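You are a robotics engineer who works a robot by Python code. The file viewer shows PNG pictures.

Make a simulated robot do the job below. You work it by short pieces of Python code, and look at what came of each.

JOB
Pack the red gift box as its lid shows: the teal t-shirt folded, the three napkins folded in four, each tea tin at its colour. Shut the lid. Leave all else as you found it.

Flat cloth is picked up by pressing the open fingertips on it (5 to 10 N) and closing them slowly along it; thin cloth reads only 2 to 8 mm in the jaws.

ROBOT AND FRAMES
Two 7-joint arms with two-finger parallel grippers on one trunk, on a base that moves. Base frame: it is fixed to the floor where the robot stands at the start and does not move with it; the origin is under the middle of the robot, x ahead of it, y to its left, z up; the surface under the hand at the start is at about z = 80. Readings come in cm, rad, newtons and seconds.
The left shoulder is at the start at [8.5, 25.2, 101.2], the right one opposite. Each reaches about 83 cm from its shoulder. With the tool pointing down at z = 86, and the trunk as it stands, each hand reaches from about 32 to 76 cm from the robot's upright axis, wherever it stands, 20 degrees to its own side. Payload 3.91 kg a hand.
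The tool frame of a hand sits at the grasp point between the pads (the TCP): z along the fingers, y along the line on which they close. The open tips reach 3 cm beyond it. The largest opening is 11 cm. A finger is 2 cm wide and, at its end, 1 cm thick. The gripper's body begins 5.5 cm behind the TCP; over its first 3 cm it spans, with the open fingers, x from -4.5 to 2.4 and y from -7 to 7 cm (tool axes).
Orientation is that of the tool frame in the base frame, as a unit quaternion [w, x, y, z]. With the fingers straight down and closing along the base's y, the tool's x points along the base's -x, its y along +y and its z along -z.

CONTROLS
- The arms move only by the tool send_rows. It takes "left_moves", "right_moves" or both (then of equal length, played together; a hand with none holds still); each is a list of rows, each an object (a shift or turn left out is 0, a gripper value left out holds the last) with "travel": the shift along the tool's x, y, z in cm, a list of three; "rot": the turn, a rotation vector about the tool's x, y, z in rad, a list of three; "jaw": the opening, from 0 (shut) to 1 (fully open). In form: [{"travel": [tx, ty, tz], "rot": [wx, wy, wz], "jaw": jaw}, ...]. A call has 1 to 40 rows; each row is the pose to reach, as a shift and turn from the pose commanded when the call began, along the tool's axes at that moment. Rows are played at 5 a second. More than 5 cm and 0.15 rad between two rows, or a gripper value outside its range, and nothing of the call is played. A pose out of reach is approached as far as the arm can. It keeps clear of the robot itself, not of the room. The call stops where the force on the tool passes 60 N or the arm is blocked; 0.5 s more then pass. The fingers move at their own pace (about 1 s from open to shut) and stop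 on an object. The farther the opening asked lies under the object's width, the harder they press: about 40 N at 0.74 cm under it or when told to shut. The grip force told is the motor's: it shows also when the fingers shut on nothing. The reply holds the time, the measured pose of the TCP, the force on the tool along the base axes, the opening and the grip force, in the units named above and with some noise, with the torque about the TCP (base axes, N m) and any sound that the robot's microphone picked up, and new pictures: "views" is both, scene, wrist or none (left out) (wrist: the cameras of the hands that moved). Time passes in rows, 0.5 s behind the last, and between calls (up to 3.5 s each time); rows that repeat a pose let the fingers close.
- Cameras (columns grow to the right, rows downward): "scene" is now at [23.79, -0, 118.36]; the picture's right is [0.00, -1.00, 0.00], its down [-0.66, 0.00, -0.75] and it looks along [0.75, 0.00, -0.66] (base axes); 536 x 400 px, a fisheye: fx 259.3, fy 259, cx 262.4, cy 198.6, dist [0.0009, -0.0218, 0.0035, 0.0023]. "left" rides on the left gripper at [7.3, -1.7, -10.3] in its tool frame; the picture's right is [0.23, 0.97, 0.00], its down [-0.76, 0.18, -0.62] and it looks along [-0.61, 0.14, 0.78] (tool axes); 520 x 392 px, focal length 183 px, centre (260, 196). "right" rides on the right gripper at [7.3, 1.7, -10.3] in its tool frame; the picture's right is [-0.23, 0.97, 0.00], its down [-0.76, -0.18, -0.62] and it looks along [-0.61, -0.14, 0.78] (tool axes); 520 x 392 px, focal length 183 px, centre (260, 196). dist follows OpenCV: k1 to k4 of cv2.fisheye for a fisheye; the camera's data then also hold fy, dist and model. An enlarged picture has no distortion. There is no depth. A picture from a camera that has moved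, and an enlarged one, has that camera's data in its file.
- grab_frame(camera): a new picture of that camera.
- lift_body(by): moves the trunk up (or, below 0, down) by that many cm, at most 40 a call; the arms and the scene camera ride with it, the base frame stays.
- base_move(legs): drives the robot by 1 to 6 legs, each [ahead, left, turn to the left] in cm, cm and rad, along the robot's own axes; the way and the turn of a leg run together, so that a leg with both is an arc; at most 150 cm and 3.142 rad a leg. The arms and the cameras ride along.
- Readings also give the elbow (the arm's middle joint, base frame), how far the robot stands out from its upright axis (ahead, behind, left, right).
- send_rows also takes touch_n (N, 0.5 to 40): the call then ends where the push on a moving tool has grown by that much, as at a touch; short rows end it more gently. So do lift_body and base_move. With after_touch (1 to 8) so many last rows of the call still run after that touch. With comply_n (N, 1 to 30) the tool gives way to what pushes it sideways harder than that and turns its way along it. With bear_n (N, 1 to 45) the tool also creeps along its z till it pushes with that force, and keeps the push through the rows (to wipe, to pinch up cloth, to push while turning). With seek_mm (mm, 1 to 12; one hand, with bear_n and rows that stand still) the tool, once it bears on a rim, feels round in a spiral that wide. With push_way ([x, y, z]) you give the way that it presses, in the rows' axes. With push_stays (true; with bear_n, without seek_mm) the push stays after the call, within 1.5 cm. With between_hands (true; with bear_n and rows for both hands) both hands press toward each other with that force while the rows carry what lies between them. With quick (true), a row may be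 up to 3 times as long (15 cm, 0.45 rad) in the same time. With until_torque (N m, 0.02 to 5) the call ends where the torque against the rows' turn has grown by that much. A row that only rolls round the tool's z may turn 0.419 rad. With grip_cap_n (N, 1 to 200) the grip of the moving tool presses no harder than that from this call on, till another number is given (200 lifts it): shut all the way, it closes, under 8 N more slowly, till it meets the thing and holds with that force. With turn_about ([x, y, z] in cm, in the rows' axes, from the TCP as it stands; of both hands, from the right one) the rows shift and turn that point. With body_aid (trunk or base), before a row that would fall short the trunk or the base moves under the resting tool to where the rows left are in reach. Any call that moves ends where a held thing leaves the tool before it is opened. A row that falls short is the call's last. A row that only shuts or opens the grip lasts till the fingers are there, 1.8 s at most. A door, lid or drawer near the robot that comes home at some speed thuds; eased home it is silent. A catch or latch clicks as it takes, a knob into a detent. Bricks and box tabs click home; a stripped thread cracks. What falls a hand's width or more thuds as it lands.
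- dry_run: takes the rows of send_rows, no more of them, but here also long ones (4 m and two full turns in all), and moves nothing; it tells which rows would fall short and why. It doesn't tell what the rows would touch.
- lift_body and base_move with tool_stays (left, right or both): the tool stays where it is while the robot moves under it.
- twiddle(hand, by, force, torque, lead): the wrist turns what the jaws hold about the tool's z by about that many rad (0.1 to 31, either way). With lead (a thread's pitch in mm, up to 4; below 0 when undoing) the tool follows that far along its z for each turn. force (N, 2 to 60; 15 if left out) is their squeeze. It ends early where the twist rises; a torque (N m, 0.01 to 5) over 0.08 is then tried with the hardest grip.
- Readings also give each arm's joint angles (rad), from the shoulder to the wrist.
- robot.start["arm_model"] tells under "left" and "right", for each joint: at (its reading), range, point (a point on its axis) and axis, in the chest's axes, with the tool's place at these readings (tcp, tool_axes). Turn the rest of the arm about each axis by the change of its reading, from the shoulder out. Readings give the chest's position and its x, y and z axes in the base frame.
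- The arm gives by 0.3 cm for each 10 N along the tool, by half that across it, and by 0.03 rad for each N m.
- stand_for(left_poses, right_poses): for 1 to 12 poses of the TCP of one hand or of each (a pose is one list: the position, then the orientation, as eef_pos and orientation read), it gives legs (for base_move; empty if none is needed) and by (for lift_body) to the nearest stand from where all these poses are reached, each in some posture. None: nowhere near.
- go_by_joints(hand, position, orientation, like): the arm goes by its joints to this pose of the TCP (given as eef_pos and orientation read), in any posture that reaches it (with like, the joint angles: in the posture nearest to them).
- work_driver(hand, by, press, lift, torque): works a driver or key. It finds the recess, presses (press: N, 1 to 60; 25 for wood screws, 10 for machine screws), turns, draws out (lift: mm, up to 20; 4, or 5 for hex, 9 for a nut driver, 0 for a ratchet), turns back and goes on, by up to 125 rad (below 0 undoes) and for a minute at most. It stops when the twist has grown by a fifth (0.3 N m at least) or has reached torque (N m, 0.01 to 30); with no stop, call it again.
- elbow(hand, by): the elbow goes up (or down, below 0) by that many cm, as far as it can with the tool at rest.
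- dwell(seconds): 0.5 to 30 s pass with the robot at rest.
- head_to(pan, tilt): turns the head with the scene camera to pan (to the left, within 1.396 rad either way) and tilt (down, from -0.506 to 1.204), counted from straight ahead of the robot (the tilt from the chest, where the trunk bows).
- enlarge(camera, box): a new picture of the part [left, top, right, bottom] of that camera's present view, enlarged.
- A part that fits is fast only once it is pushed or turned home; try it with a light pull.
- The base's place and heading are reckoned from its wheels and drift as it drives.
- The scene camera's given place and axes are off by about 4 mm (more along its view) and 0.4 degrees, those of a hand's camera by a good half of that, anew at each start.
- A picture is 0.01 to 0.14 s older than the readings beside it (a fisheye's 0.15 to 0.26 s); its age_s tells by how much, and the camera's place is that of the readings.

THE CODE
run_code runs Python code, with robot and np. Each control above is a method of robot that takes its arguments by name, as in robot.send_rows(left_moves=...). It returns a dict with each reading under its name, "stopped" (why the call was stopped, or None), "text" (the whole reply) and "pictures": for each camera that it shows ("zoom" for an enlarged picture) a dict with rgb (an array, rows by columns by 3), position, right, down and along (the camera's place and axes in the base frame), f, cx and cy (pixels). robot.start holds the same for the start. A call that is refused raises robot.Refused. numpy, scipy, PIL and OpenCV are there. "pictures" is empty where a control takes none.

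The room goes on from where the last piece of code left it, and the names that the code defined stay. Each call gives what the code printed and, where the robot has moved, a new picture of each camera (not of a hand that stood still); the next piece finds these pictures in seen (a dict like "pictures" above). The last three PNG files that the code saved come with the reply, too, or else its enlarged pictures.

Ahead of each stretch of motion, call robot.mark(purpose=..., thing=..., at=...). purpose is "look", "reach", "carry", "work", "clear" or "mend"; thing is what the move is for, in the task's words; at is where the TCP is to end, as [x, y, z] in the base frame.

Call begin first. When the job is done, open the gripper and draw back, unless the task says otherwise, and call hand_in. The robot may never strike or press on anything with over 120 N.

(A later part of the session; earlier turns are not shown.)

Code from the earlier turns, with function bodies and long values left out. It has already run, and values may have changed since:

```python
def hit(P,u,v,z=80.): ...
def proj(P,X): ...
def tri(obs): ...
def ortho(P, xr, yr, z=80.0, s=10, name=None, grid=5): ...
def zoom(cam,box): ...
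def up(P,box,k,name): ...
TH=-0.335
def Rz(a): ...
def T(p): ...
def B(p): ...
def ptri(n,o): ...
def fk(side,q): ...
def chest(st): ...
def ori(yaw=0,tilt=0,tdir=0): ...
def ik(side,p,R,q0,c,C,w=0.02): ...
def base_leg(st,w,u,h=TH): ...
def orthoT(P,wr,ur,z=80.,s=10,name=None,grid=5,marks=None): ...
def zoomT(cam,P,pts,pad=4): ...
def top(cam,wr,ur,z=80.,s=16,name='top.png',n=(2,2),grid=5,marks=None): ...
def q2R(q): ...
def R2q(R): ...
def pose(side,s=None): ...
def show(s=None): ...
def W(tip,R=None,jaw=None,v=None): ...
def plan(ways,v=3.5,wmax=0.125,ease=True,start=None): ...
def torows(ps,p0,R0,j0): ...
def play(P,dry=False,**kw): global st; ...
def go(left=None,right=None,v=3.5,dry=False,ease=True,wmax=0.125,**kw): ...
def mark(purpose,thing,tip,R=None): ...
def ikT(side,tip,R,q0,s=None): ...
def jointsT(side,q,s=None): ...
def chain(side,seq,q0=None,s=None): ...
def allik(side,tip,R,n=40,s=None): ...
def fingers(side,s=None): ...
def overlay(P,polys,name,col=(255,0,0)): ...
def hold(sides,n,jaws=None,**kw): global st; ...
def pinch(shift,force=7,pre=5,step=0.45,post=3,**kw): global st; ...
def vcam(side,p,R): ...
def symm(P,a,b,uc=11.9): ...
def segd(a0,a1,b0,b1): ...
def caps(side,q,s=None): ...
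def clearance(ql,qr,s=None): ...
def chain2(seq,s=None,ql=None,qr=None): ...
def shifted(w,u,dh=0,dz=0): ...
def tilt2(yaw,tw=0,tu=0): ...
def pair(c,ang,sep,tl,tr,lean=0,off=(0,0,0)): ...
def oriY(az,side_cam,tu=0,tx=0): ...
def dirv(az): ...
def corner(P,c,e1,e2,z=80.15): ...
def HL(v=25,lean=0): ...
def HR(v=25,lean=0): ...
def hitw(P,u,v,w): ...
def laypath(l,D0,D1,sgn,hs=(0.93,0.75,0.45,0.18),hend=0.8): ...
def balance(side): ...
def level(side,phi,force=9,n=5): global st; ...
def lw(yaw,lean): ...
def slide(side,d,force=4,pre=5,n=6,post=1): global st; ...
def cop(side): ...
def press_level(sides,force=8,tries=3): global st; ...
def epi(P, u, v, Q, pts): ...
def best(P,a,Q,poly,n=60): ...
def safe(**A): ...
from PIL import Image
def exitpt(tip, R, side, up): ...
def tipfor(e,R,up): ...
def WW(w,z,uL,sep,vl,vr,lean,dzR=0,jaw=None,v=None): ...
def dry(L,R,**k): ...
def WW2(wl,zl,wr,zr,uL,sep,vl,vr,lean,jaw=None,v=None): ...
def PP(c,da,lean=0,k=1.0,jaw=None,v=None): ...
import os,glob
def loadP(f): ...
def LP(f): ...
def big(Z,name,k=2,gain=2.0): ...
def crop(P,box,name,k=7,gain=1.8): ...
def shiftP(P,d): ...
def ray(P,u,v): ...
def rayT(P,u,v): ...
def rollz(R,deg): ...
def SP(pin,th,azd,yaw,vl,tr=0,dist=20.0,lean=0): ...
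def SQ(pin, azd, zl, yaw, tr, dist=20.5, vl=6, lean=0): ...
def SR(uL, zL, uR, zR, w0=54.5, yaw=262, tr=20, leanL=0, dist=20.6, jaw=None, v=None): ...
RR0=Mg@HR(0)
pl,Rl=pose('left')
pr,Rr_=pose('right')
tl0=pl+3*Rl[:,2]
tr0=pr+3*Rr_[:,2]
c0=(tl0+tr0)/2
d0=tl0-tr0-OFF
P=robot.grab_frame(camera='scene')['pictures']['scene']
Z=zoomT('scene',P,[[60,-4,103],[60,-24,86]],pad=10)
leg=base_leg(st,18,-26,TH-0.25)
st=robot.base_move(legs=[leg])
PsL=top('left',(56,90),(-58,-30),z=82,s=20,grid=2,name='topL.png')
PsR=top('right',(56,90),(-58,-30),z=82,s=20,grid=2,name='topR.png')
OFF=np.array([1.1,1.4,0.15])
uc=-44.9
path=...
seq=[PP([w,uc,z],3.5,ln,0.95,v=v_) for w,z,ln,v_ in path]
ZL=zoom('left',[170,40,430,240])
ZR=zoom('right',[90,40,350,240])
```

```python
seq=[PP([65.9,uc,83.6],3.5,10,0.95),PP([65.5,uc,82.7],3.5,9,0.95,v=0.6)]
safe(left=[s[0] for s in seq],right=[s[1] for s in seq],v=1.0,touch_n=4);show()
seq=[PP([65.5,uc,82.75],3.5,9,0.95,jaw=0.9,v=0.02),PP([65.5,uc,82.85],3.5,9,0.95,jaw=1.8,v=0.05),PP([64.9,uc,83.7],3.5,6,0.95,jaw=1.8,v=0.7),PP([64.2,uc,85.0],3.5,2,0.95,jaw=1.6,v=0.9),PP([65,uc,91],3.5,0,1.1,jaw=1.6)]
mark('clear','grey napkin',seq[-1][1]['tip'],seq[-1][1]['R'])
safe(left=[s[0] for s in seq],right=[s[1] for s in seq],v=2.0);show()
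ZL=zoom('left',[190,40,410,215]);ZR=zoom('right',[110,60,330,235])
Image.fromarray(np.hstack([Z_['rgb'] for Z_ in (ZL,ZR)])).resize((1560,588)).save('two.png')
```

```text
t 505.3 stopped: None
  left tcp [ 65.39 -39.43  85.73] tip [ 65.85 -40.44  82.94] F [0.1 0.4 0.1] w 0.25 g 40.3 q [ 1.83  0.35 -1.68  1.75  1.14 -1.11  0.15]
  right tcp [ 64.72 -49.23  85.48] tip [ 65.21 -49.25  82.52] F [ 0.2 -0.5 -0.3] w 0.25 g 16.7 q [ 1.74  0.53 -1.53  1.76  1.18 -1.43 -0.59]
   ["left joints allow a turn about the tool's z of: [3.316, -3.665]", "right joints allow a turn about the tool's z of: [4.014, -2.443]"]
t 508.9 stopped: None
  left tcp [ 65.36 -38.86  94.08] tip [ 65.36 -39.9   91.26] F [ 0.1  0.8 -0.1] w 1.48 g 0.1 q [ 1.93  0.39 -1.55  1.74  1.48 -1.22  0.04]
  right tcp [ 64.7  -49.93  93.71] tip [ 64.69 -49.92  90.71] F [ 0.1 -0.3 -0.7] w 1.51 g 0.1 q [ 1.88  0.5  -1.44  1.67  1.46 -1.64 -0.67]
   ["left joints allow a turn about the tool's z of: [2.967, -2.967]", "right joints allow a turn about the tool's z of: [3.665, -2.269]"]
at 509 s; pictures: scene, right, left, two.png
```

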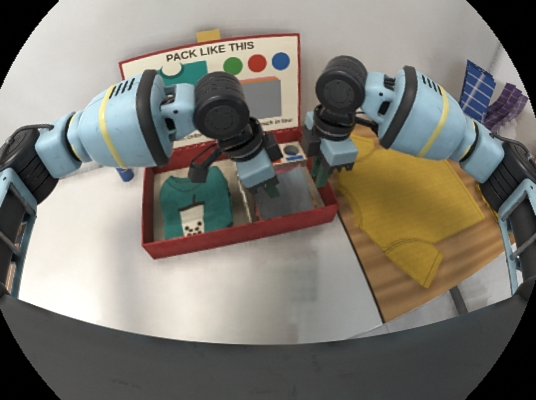

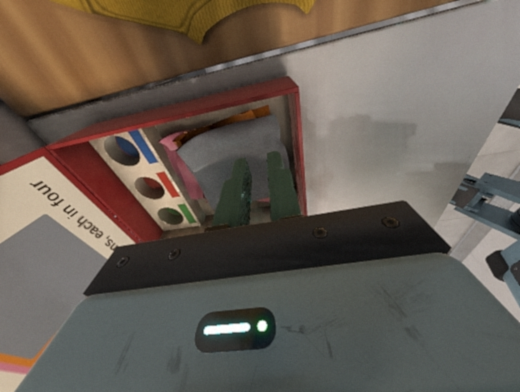

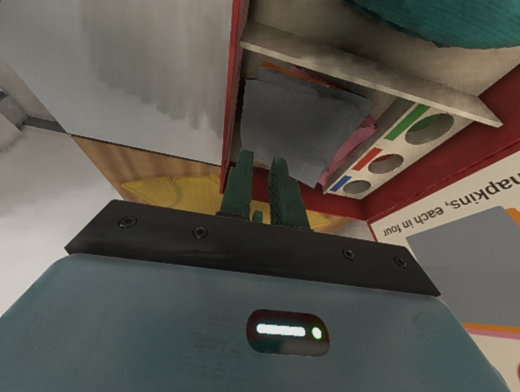

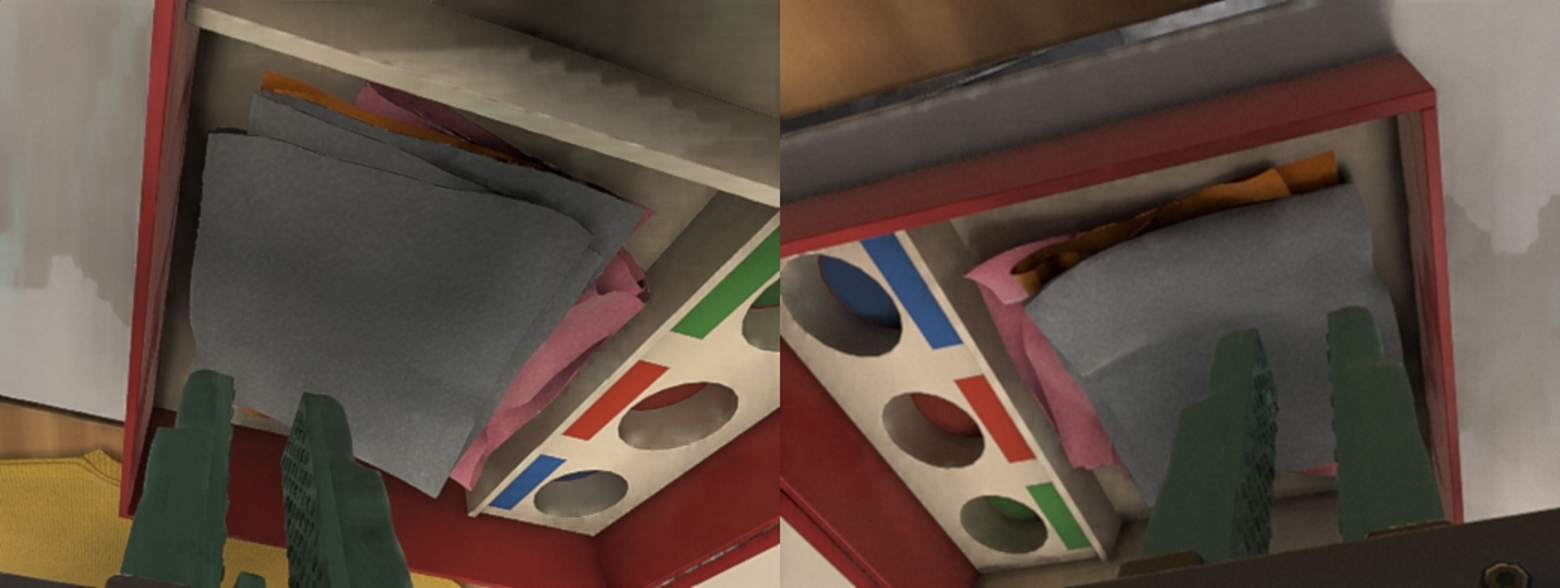

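```python
ZRs=shiftP(ZR,[1.2,1.5,0.1])
ptri('grey far right',[(ZL,437/1.5,497/1.5),(ZRs,(1027-780)/1.5,305/1.5)])
ptri('pink far right',[(ZL,472/1.5,488/1.5),(ZRs,(967-780)/1.5,274/1.5)])
ptri('lowwall/blue label',[(ZL,548/1.5,455/1.5),(ZRs,(955-780)/1.5,344/1.5)])
PS=robot.grab_frame(camera='scene')['pictures']['scene']
ZS=zoom('scene',[240,140,340,240]);big(ZS,'a.png',gain=1.4)
```

```text
grey far right [ 75.2 -49.3  85. ] [[0.0, -0.0], [-0.0, -0.1]]
pink far right [ 77.6 -50.2  83.3] [[-0.0, -0.1], [-0.1, -0.0]]
lowwall/blue label [ 80.1 -47.6  82.6] [[0.2, 0.1], [0.2, -0.2]]
at 509 s; pictures: a.png
```

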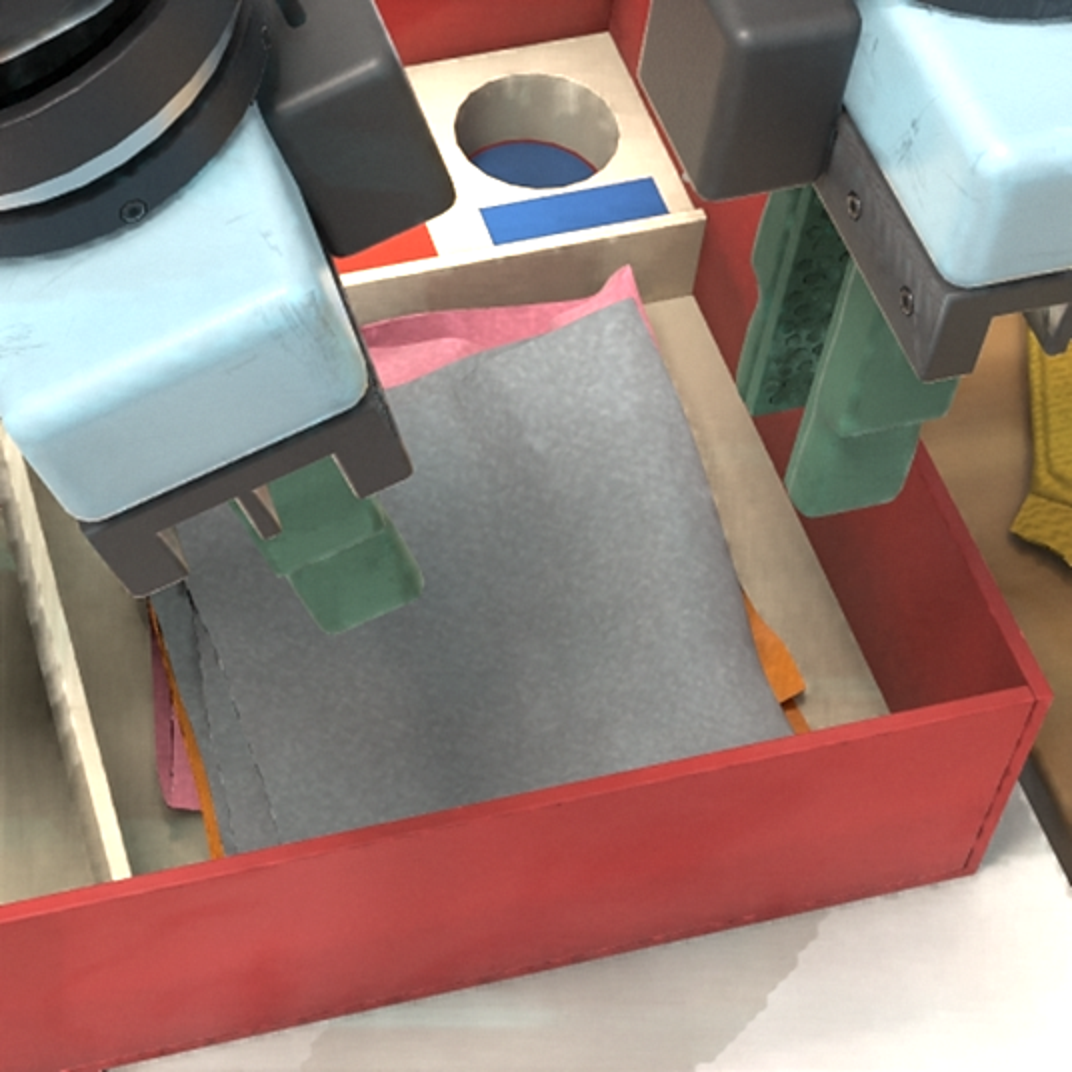

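```python
PR=robot.grab_frame(camera='right')['pictures']['right'];PL=robot.grab_frame(camera='left')['pictures']['left']
ZHR=zoom('right',[85,120,205,240]);ZHL=zoom('left',[310,95,470,215])
orthoT([shiftP(ZHR,[0,0,0])],(76,88),(-57,-33),82.65,40,'a.png',1,None)
orthoT([ZHL],(77,89),(-56,-32),82.65,40,'b.png',1,None)
Image.fromarray(np.vstack([np.array(Image.open(f)) for f in('a.png','b.png')])).save('c.png')
ZB_=zoom('scene',[105,150,145,190]);big(ZB_,'z.png',gain=1.2)
```

```text
at 509 s; pictures: b.png, c.png, z.png
```

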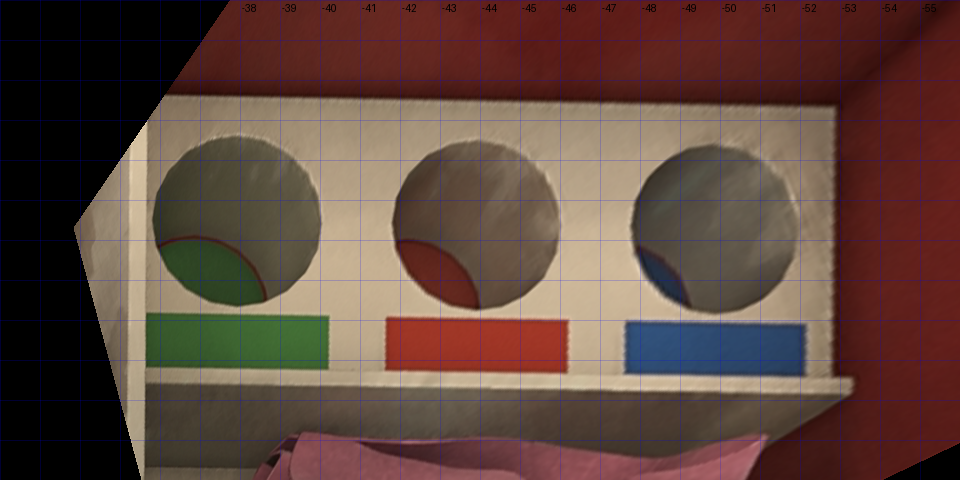

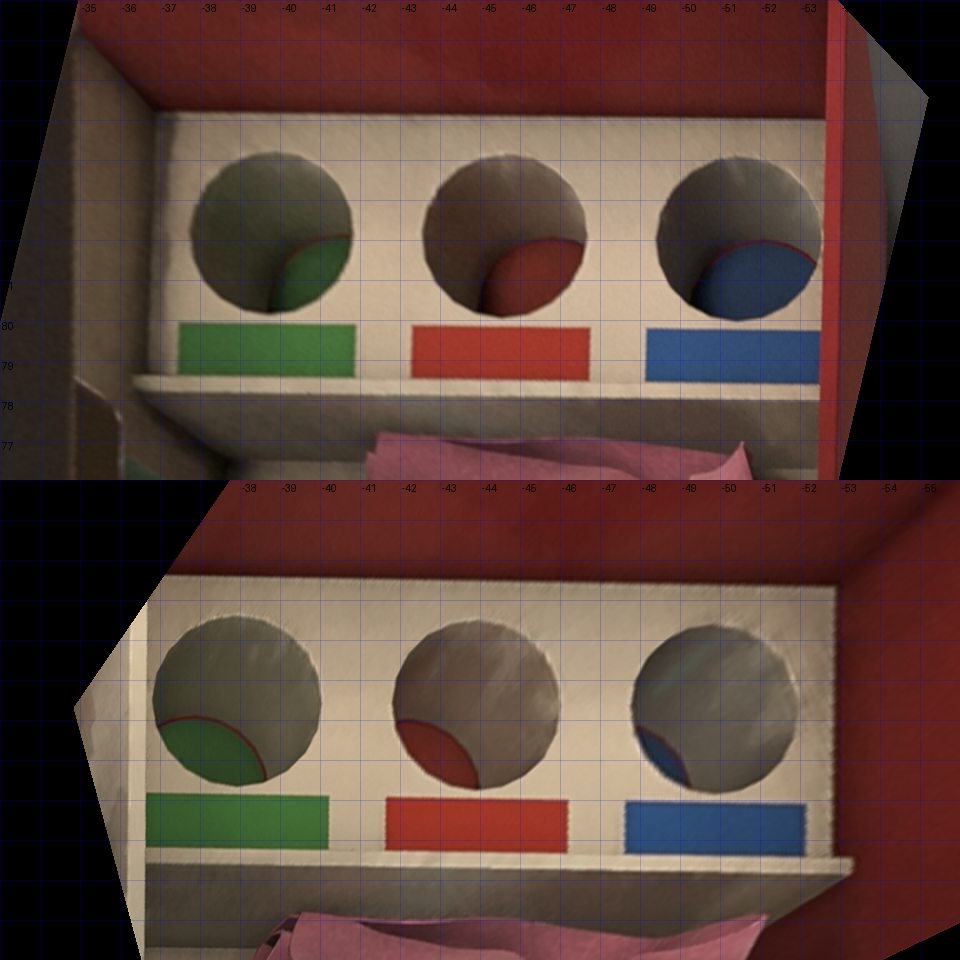

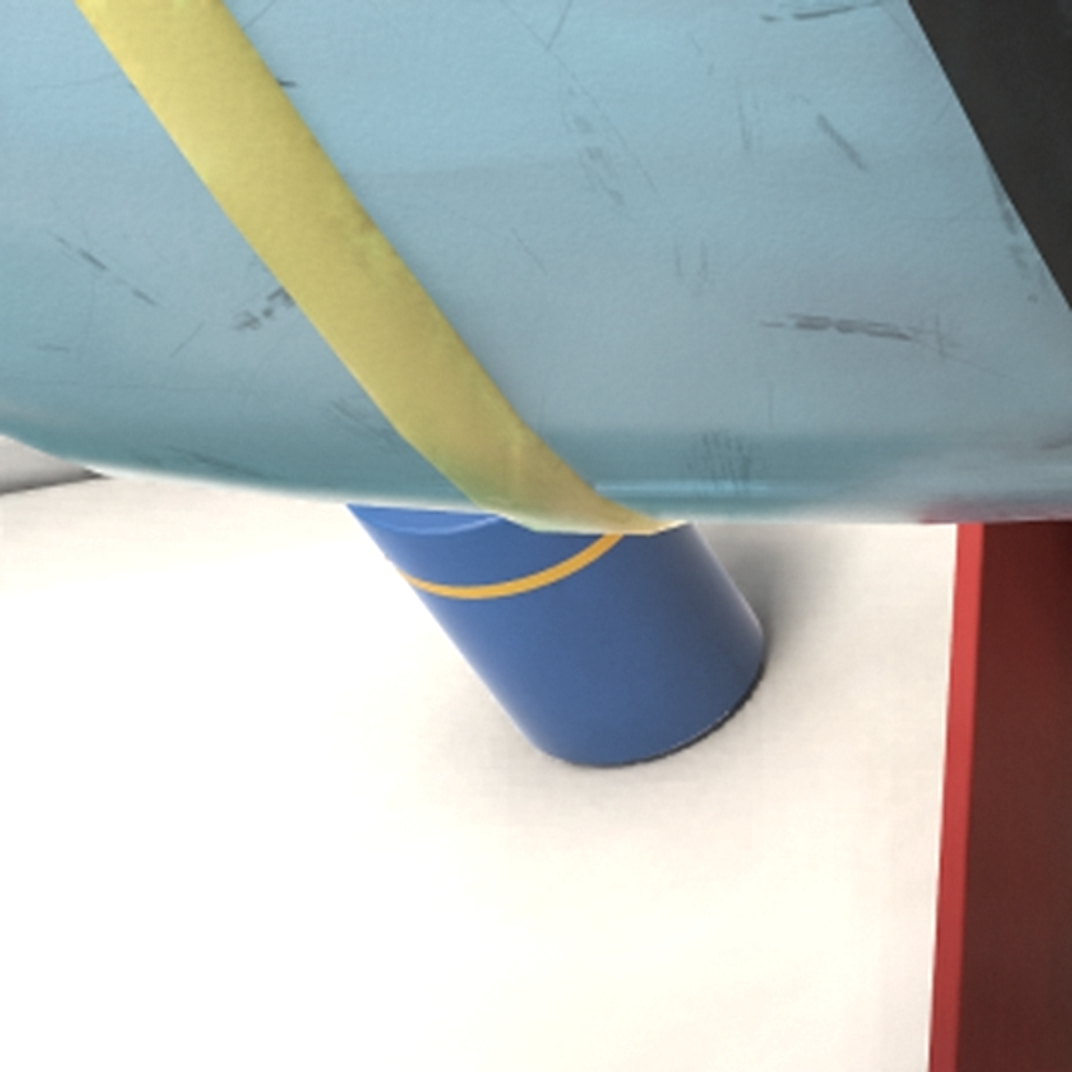

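```python
from scipy.optimize import minimize
import cv2
def tinmask(P,col):
    a=P['rgb'].astype(float);r,g,b=a[...,0],a[...,1],a[...,2]
    if col=='green': return (g-(r+b)/2)/(g+20)
    if col=='blue': return (b-r)/(b+20)
    return (r-g)/(r+20)
def cyl(P,c,r,z0,z1):
    t=np.linspace(0,2*np.pi,90);pts=np.vstack([np.c_[c[0]+r*np.cos(t),c[1]+r*np.sin(t),np.full(90,z)] for z in(z0,z1)])
    return proj(P,pts@Rz(TH).T)
def fit_tin(P,col,x0,fixed=None,thr=0.2,z0=80.0,name=None):
    M=tinmask(P,col);uv=cyl(P,x0[:2],x0[2]+1.0,z0-0.5,z0+x0[3]+1);l,t_=np.maximum(np.floor(uv.min(0)),0).astype(int);r_,b_=np.ceil(uv.max(0)).astype(int);r_=min(r_,M.shape[1]);b_=min(b_,M.shape[0])
    k=max(1,int(400/max(r_-l,b_-t_)));Mk=cv2.resize(M[t_:b_,l:r_],None,fx=k,fy=k,interpolation=cv2.INTER_LINEAR);m=(Mk>thr).astype(np.uint8)
    n,lab,stt,_=cv2.connectedComponentsWithStats(cv2.morphologyEx(m,cv2.MORPH_CLOSE,np.ones((3*k+1,3*k+1),np.uint8)));m=(lab==1+np.argmax(stt[1:,4])).astype(np.uint8)
    cs,_=cv2.findContours(m,cv2.RETR_EXTERNAL,cv2.CHAIN_APPROX_NONE);h=cv2.convexHull(cs[0])[:,0].astype(float);h=(h+0.5)/k+[l,t_]
    a=np.linspace(0,2*np.pi,72,endpoint=False);D=np.c_[np.cos(a),np.sin(a)];s0=(h@D.T).max(0)
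    from scipy.optimize import least_squares
    def res(x):
        y=list(x)+list(fixed or []);return (cyl(P,y[:2],y[2],z0,z0+y[3])@D.T).max(0)-s0
    o=least_squares(res,x0[:2] if fixed else x0,loss='soft_l1');y=list(o.x)+list(fixed or [])
    if name:
        im=cv2.resize(P['rgb'][t_:b_,l:r_],None,fx=k,fy=k,interpolation=cv2.INTER_CUBIC).copy()
        for p in (cyl(P,y[:2],y[2],z0,z0+y[3])-[l,t_])*k: cv2.circle(im,(int(p[0]),int(p[1])),1,(255,255,0),-1)
        Image.fromarray(im).save(name)
    return np.round(y,2),round(float(np.sqrt(np.mean(o.fun**2))),2)
fl=sorted(glob.glob('pics/*_left.json'),key=lambda f:int(f[5:].split('_')[0]));fr=sorted(glob.glob('pics/*_right.json'),key=lambda f:int(f[5:].split('_')[0]))
for f in fl[-45:]+fr[-40:]:
    P=LP(f);C=T(P['position'])
    for col,c in(('green',(40.3,9.9)),('red',(40.5,-4.5)),('blue',(87.5,-4))):
        X=B([*c,82.5])-P['position']
        if X@P['along']<5 or np.linalg.norm(X)>36: continue
        uv=cyl(P,c,2.6,80,86)
        if uv.min()>0 and uv[:,0].max()<520 and uv[:,1].max()<205 and not(200<uv[:,0].mean()<320 and uv[:,1].max()>140):
            try: print(f,col,C.round(0),*fit_tin(P,col,[*c,2.0,5.0]))
            except Exception as e: pass
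```

```text
pics/824_left.json blue [64. 20. 95.] [88.18 -3.09  1.78  3.15] 0.69
pics/830_left.json blue [64. 20. 94.] [88.13 -3.04  1.78  3.21] 0.6
pics/837_left.json blue [64. 20. 94.] [88.13 -3.04  1.78  3.22] 0.59
pics/869_right.json green [ 57.  -3. 105.] [40.75  9.18  1.82  5.43] 0.9
pics/872_right.json green [ 57.  -3. 105.] [40.74  9.18  1.82  5.42] 0.84
at 509 s; pictures: none, as the robot has not moved
```

```python
def TR(A,t=40): return ori(A,t,A)
ql=np.array(st['left_joint angles'])
def chainL(lst,q=None):
    q=np.array(st['left_joint angles'] if q is None else q)
    for nm,tip,R in lst:
        q,e=ikT('left',tip,R,q);print(nm,np.round(tip,1),'err %.1f'%e,q.round(2))
holes={'green':np.array([83.5,-37.9]),'red':np.array([83.4,-43.9]),'blue':np.array([83.3,-49.85])}
tins={'green':np.array([40.7,10.2]),'red':np.array([41,-4.0]),'blue':np.array([88.1,-3.1])}
for t in (35,40):
  for col,A in(('blue',-20),('red',-160),('green',-120)):
    L=[W([70,-20,97],ori(-70,25,-60)),W([*tins[col],92],TR(A,t)),W([*tins[col],84.2],TR(A,t))]
    L2=[W([70,-42,97],ori(-60,30,-60)),W([*holes[col],91],TR(-40,t)),W([*holes[col],85.3],TR(-40,t))]
    print(t,col,dry(L,None,v=4.5),dry(L2,None,v=4.5))
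```

```text
35 blue (16, ['every row is in reach']) (14, ['every row is in reach'])
35 red (24, [['left hand would fall short: row 17, 18, 19, 20, 21, 22, 23 (row 17: joint 4 at its end (1 is at the shoulder); short by 0.8 cm and 0.035 rad']]) (13, ['every row is in reach'])
35 green (22, ['every row is in reach']) (13, ['every row is in reach'])
40 blue (16, ['every row is in reach']) (14, ['every row is in reach'])
40 red (24, [['left hand would fall short: row 19, 20, 21 (row 19: joint 4 at its end (1 is at the shoulder); short by 1.9 cm and 0.105 rad']]) (13, ['every row is in reach'])
40 green (22, ['every row is in reach']) (13, ['every row is in reach'])
at 509 s; pictures: scene
```

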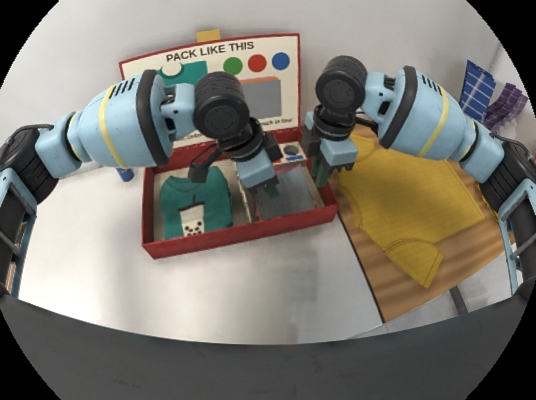

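```python
Rb=TR(-20,38);cb=np.array([88.1,-3.1,84.3])
L=[W([66,-35,96],HL(20),3),W([67,-24,97],ori(-72,22,-60),4.5),W([69,-15,96],ori(-55,27,-45),5.5),W([72,-8,95],ori(-40,32,-35),6.5),W([77,-2,93],ori(-27,36,-25),6.5),W(cb-7.5*Rb[:,2],Rb,6.5)]
Rp=HR(0)
Rr=[W([69.5,-49.9,88],Rp,4.6),W([70.4,-49.9,83.5],Rp,4.6),W([70.4,-49.9,81.5],Rp,4.6,v=0.6),W([70.4,-49.9,84.5],Rp,4.6,v=1.0),W([68,-52,93],Rp,4.6),W([62,-62,99],HR(10),4.6)]
mark('reach','blue tea tin',L[-1]['tip'],Rb)
safe(left=L,right=Rr,v=3.0);show()
ZL=zoom('left',[200,80,330,200]);big(ZL,'a.png',gain=1.1)
ZS=zoom('scene',[230,130,350,250]);big(ZS,'b.png',gain=1.3)
```

```text
t 513.7 stopped: None
  left tcp [82.02 -0.95 92.5 ] tip [83.76 -1.58 90.14] F [-0.   0.4  0.1] w 6.55 g 0.1 q [ 1.82  1.3  -1.56  1.91  1.04 -0.87  0.71]
  right tcp [ 62.06 -62.5  101.93] tip [ 62.07 -61.97  98.98] F [ 0.3 -0.4 -0.6] w 4.61 g 0.1 q [ 1.94  0.83 -1.29  1.68  1.69 -1.7  -0.96]
   ["left joints allow a turn about the tool's z of: [3.84, -2.269]", "right joints allow a turn about the tool's z of: [4.014, -1.92]"]
at 514 s; pictures: scene, right, left, a.png, b.png
```

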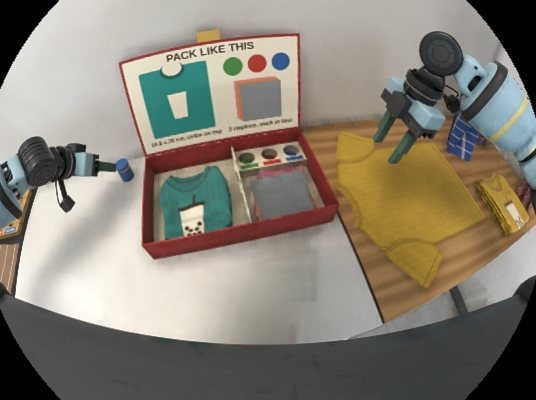

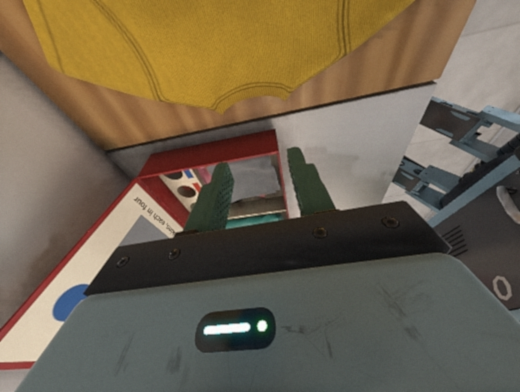

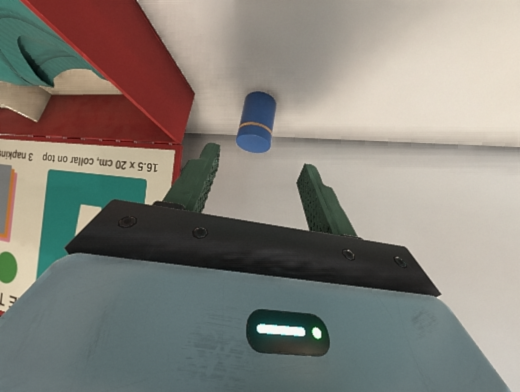

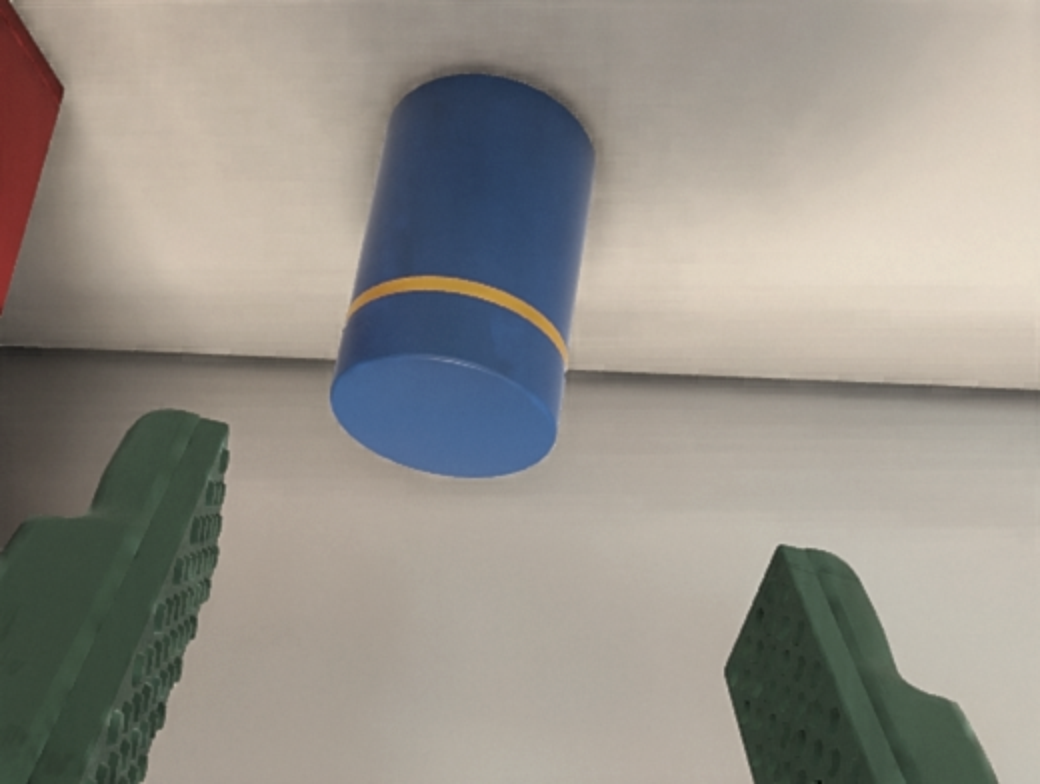

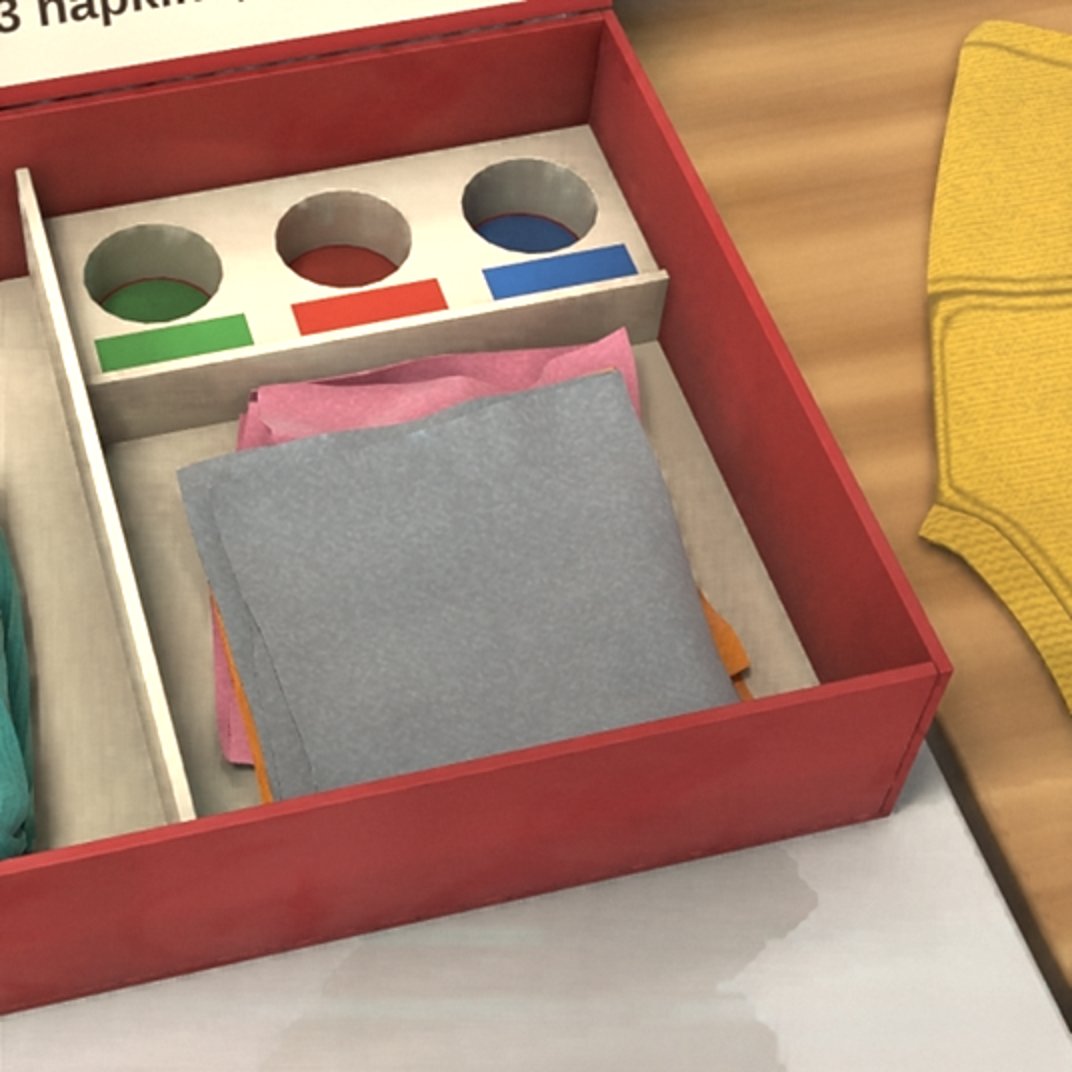

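```python
def fit_tin(P,col,x0,fixed=None,thr=0.2,z0=80.0,name=None):
    M=tinmask(P,col);uv=cyl(P,x0[:2],x0[2]+1.2,z0-0.7,z0+x0[3]+1.2);l,t_=np.maximum(np.floor(uv.min(0)),0).astype(int);r_,b_=np.ceil(uv.max(0)).astype(int);r_=min(r_,M.shape[1]);b_=min(b_,M.shape[0])
    k=max(1,int(700/max(r_-l,b_-t_)));Mk=cv2.resize(M[t_:b_,l:r_],None,fx=k,fy=k,interpolation=cv2.INTER_LINEAR);m=(Mk>thr).astype(np.uint8)
    m=cv2.morphologyEx(m,cv2.MORPH_OPEN,np.ones((5,5),np.uint8))
    n,lab,stt,_=cv2.connectedComponentsWithStats(cv2.morphologyEx(m,cv2.MORPH_CLOSE,np.ones((31,31),np.uint8)));m=((lab==1+np.argmax(stt[1:,4]))&(m>0)).astype(np.uint8)
    h=np.argwhere(m)[:,::-1].astype(float);h=(h+0.5)/k+[l,t_]
    a=np.linspace(0,2*np.pi,72,endpoint=False);D=np.c_[np.cos(a),np.sin(a)];s0=(cv2.convexHull(h.astype(np.float32))[:,0]@D.T).max(0)
    from scipy.optimize import least_squares
    def res(x):
        y=list(x)+list(fixed or []);return (cyl(P,y[:2],y[2],z0,z0+y[3])@D.T).max(0)-s0
    o=least_squares(res,x0[:2] if fixed else x0,loss='soft_l1');y=list(o.x)+list(fixed or [])
    if name:
        im=cv2.resize(P['rgb'][t_:b_,l:r_],None,fx=k,fy=k,interpolation=cv2.INTER_CUBIC).copy()
        for p in (cyl(P,y[:2],y[2],z0,z0+y[3])-[l,t_])*k: cv2.circle(im,(int(p[0]),int(p[1])),1,(255,255,0),-1)
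        Image.fromarray(im).save(name)
    return np.round(y,2),round(float(np.sqrt(np.mean(o.fun**2))),2)
for z0 in (79.7,80,80.3): print(z0,fit_tin(ZL,'blue',[88,-3,1.85,5.4],z0=z0,thr=0.15,name='a.png' if z0==80 else None))
ZBs=zoom('scene',[105,150,145,190]);print(fit_tin(ZBs,'blue',[87.5,-4,1.85,5.4],thr=0.15,name='b.png'))
```

```text
79.7 (array([88.54, -3.81,  1.97,  5.62]), 1.22)
80 (array([88.2 , -3.71,  1.94,  5.52]), 1.22)
80.3 (array([87.86, -3.61,  1.9 ,  5.42]), 1.22)
(array([88.08, -4.54,  1.91,  5.79]), 2.42)
at 514 s; pictures: a.png, b.png
```

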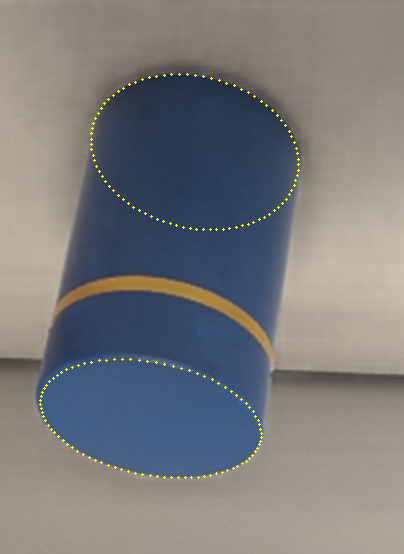

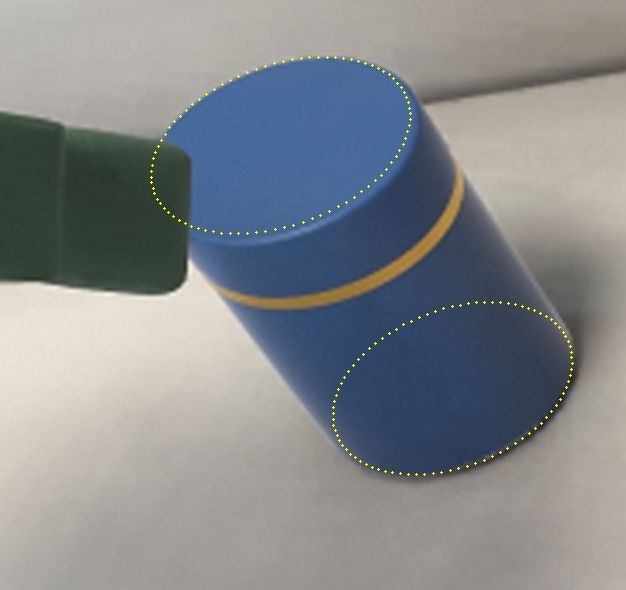

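```python
def grasp_tin(c,A,col,t=38,pre=None):
    R=TR(A,t);tip=np.array([c[0],c[1],84.2])+0.35*dirv(A)
    mark('reach',col+' tea tin',tip,R)
    ok=safe(left=(pre or [])+[W(tip-2.8*R[:,2],R,5.6),W(tip,R,5.2,v=1.2)],v=2.0)
    if ok: hold(['left'],4,jaws=[4.3,3.6,3.2,3.2])
    show();return ok
grasp_tin([88.2,-3.7],-20,'blue')
ZL=zoom('left',[180,70,350,220]);big(ZL,'a.png',gain=1.1)
print(fit_tin(ZL,'blue',[88.2,-3.7],fixed=[1.95,5.5],thr=0.15) if False else '')
```

```text
t 517.0 stopped: None
  left tcp [86.79 -3.17 86.55] tip [88.51 -3.81 84.18] F [-0.1  0.5 -0.1] w 3.89 g 39.6 q [ 1.72  1.12 -1.57  1.66  1.   -0.76  0.7 ]
  right tcp [ 62.06 -62.5  101.93] tip [ 62.07 -61.98  98.98] F [ 0.2 -0.3 -0.6] w 4.61 g 0.0 q [ 1.94  0.83 -1.29  1.68  1.69 -1.7  -0.96]
   ["left joints allow a turn about the tool's z of: [4.189, -2.443]"]
at 517 s; pictures: scene, left, a.png
```

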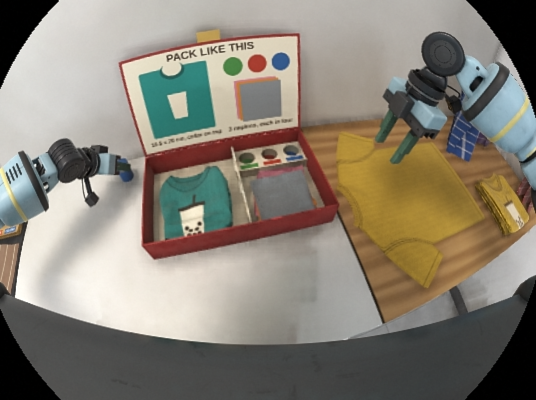

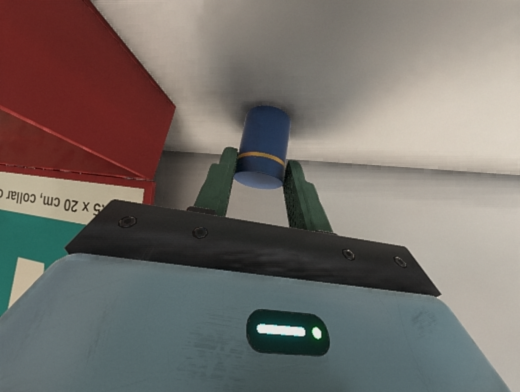

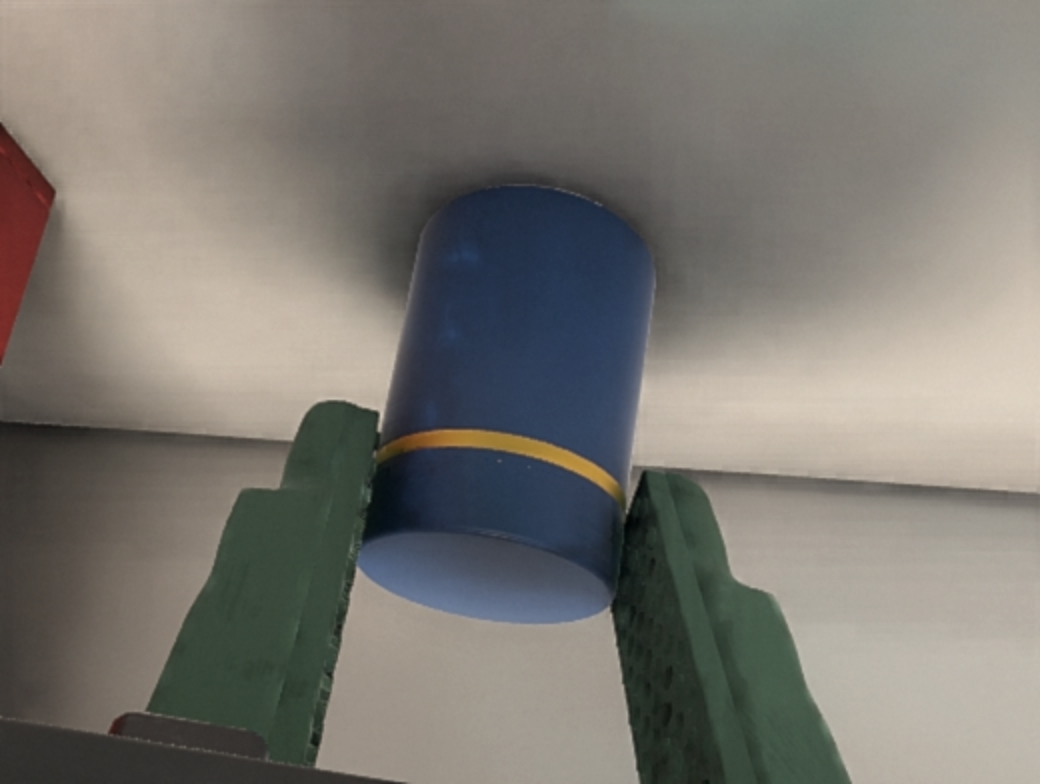

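```python
for z0 in (79.8,80,80.2): print(z0,fit_tin(ZL,'blue',[88.2,-3.7,1.95,5.5],z0=z0,thr=0.17,name='b.png' if z0==80 else None))
y,_=fit_tin(ZL,'blue',[88.2,-3.7,1.95,5.5],z0=80,thr=0.17)
p,R=pose('left');tp=p+3*R[:,2];REL=R.T@(np.array([y[0],y[1],80.0])-tp);print('tin bottom in tool',REL,'horizontal',R@REL)
Rh=TR(-42,38)
def tipat(c,zb,R=None):
    R=Rh if R is None else R
    return np.array([c[0],c[1],zb])-R@REL
L=[W(tp+[0,0,2],Rb,v=1.5),W([84,-5,92.5],TR(-24,38)),W([79.5,-16,95.5],TR(-30,38)),W([79,-34,95.5],TR(-38,38)),W(tipat(holes['blue']+[-2,2.5],89.5),Rh),W(tipat(holes['blue']+[-0.9,0.9],85.2),Rh,v=1.6)]
mark('carry','blue tea tin',tipat(holes['blue'],80.6),Rh)
safe(left=L,v=3.2);show()
ZL=zoom('left',[170,50,360,200]);big(ZL,'a.png',gain=1.2)
```

```text
79.8 (array([88.5 , -3.74,  2.  ,  5.56]), 1.77)
80 (array([88.24, -3.68,  1.96,  5.46]), 1.77)
80.2 (array([87.97, -3.62,  1.92,  5.35]), 1.77)
tin bottom in tool [2.79 0.04 3.12] horizontal [-0.27  0.13 -4.18]
t 522.6 stopped: None
  left tcp [ 81.35 -47.84  91.86] tip [ 82.74 -49.08  89.51] F [ 0.1  0.6 -0.4] w 3.85 g 39.6 q [ 1.85  0.09 -1.55  1.15  0.98 -0.97  0.74]
  right tcp [ 62.04 -62.49 101.94] tip [ 62.05 -61.97  98.99] F [ 0.2 -0.3 -0.5] w 4.61 g 0.1 q [ 1.94  0.83 -1.29  1.68  1.69 -1.7  -0.96]
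   ["left joints allow a turn about the tool's z of: [3.84, -2.967]"]
at 523 s; pictures: scene, left, b.png, a.png
```

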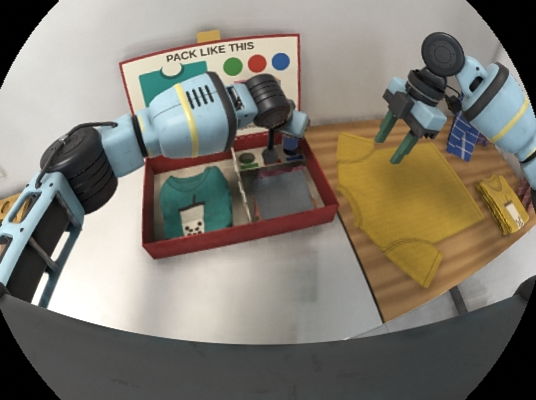

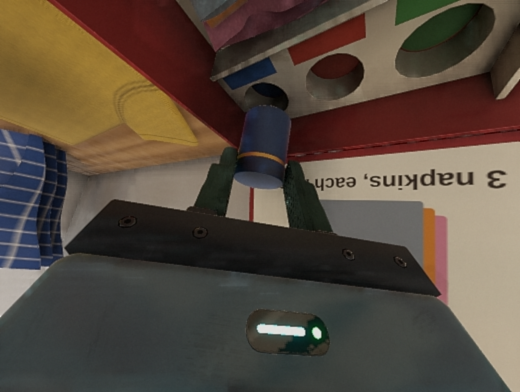

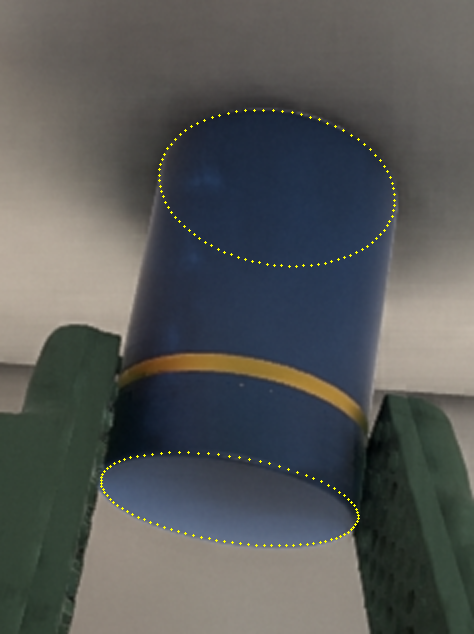

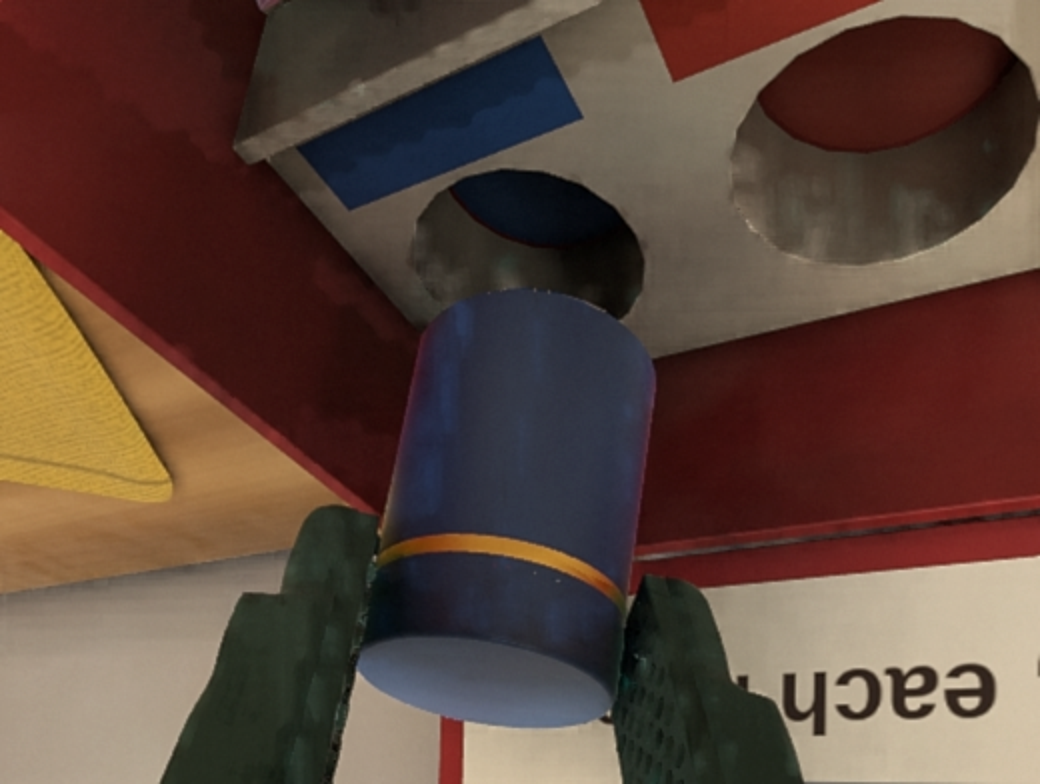

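```python
PL=robot.grab_frame(camera='left')['pictures']['left'];ZH=zoom('left',[200,0,510,130])
def circ(P,pts,z):
    X=np.array([T(hit(P,*q,z))[:2] for q in pts]);A_=np.c_[2*X,np.ones(len(X))];s=np.linalg.lstsq(A_,(X**2).sum(1),rcond=None)[0];return s[:2],np.sqrt(s[2]+s[:2]@s[:2])
bl=np.array([(411,255),(420,215),(452,186),(510,169),(560,176),(605,200),(635,232),(645,265),(638,300),(418,280),(432,300)])/2
rd=np.array([(730,180),(737,128),(758,92),(810,46),(880,19),(940,17),(1000,36),(1030,70),(1015,180),(960,235),(900,260),(850,266),(790,255),(750,228)])/2
for z in(82.3,82.5,82.7,82.9):
    cb_,rb=circ(ZL,bl,z);cr_,rr=circ(ZL,rd,z);print(z,cb_.round(2),round(rb,2),cr_.round(2),round(rr,2),'spacing %.2f'%np.linalg.norm(cb_-cr_))
p,R=pose('left');tp=p+3*R[:,2];print('tin bottom now',tp+R@REL)
orthoT([ZH,ZL],(77,89),(-56,-32),82.65,40,'b.png',1,None)
ZS=zoom('scene',[262,122,312,172]);big(ZS,'a.png',gain=1.3)
```

```text
82.3 [ 83.28 -49.88] 2.17 [ 83.34 -43.79] 2.18 spacing 6.09
82.5 [ 83.09 -49.74] 2.14 [ 83.16 -43.75] 2.14 spacing 6.00
82.7 [ 82.91 -49.61] 2.11 [ 82.97 -43.71] 2.11 spacing 5.90
82.9 [ 82.72 -49.47] 2.07 [ 82.78 -43.66] 2.08 spacing 5.81
tin bottom now [ 82.58 -48.88  85.33]
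at 523 s; pictures: b.png, a.png
```

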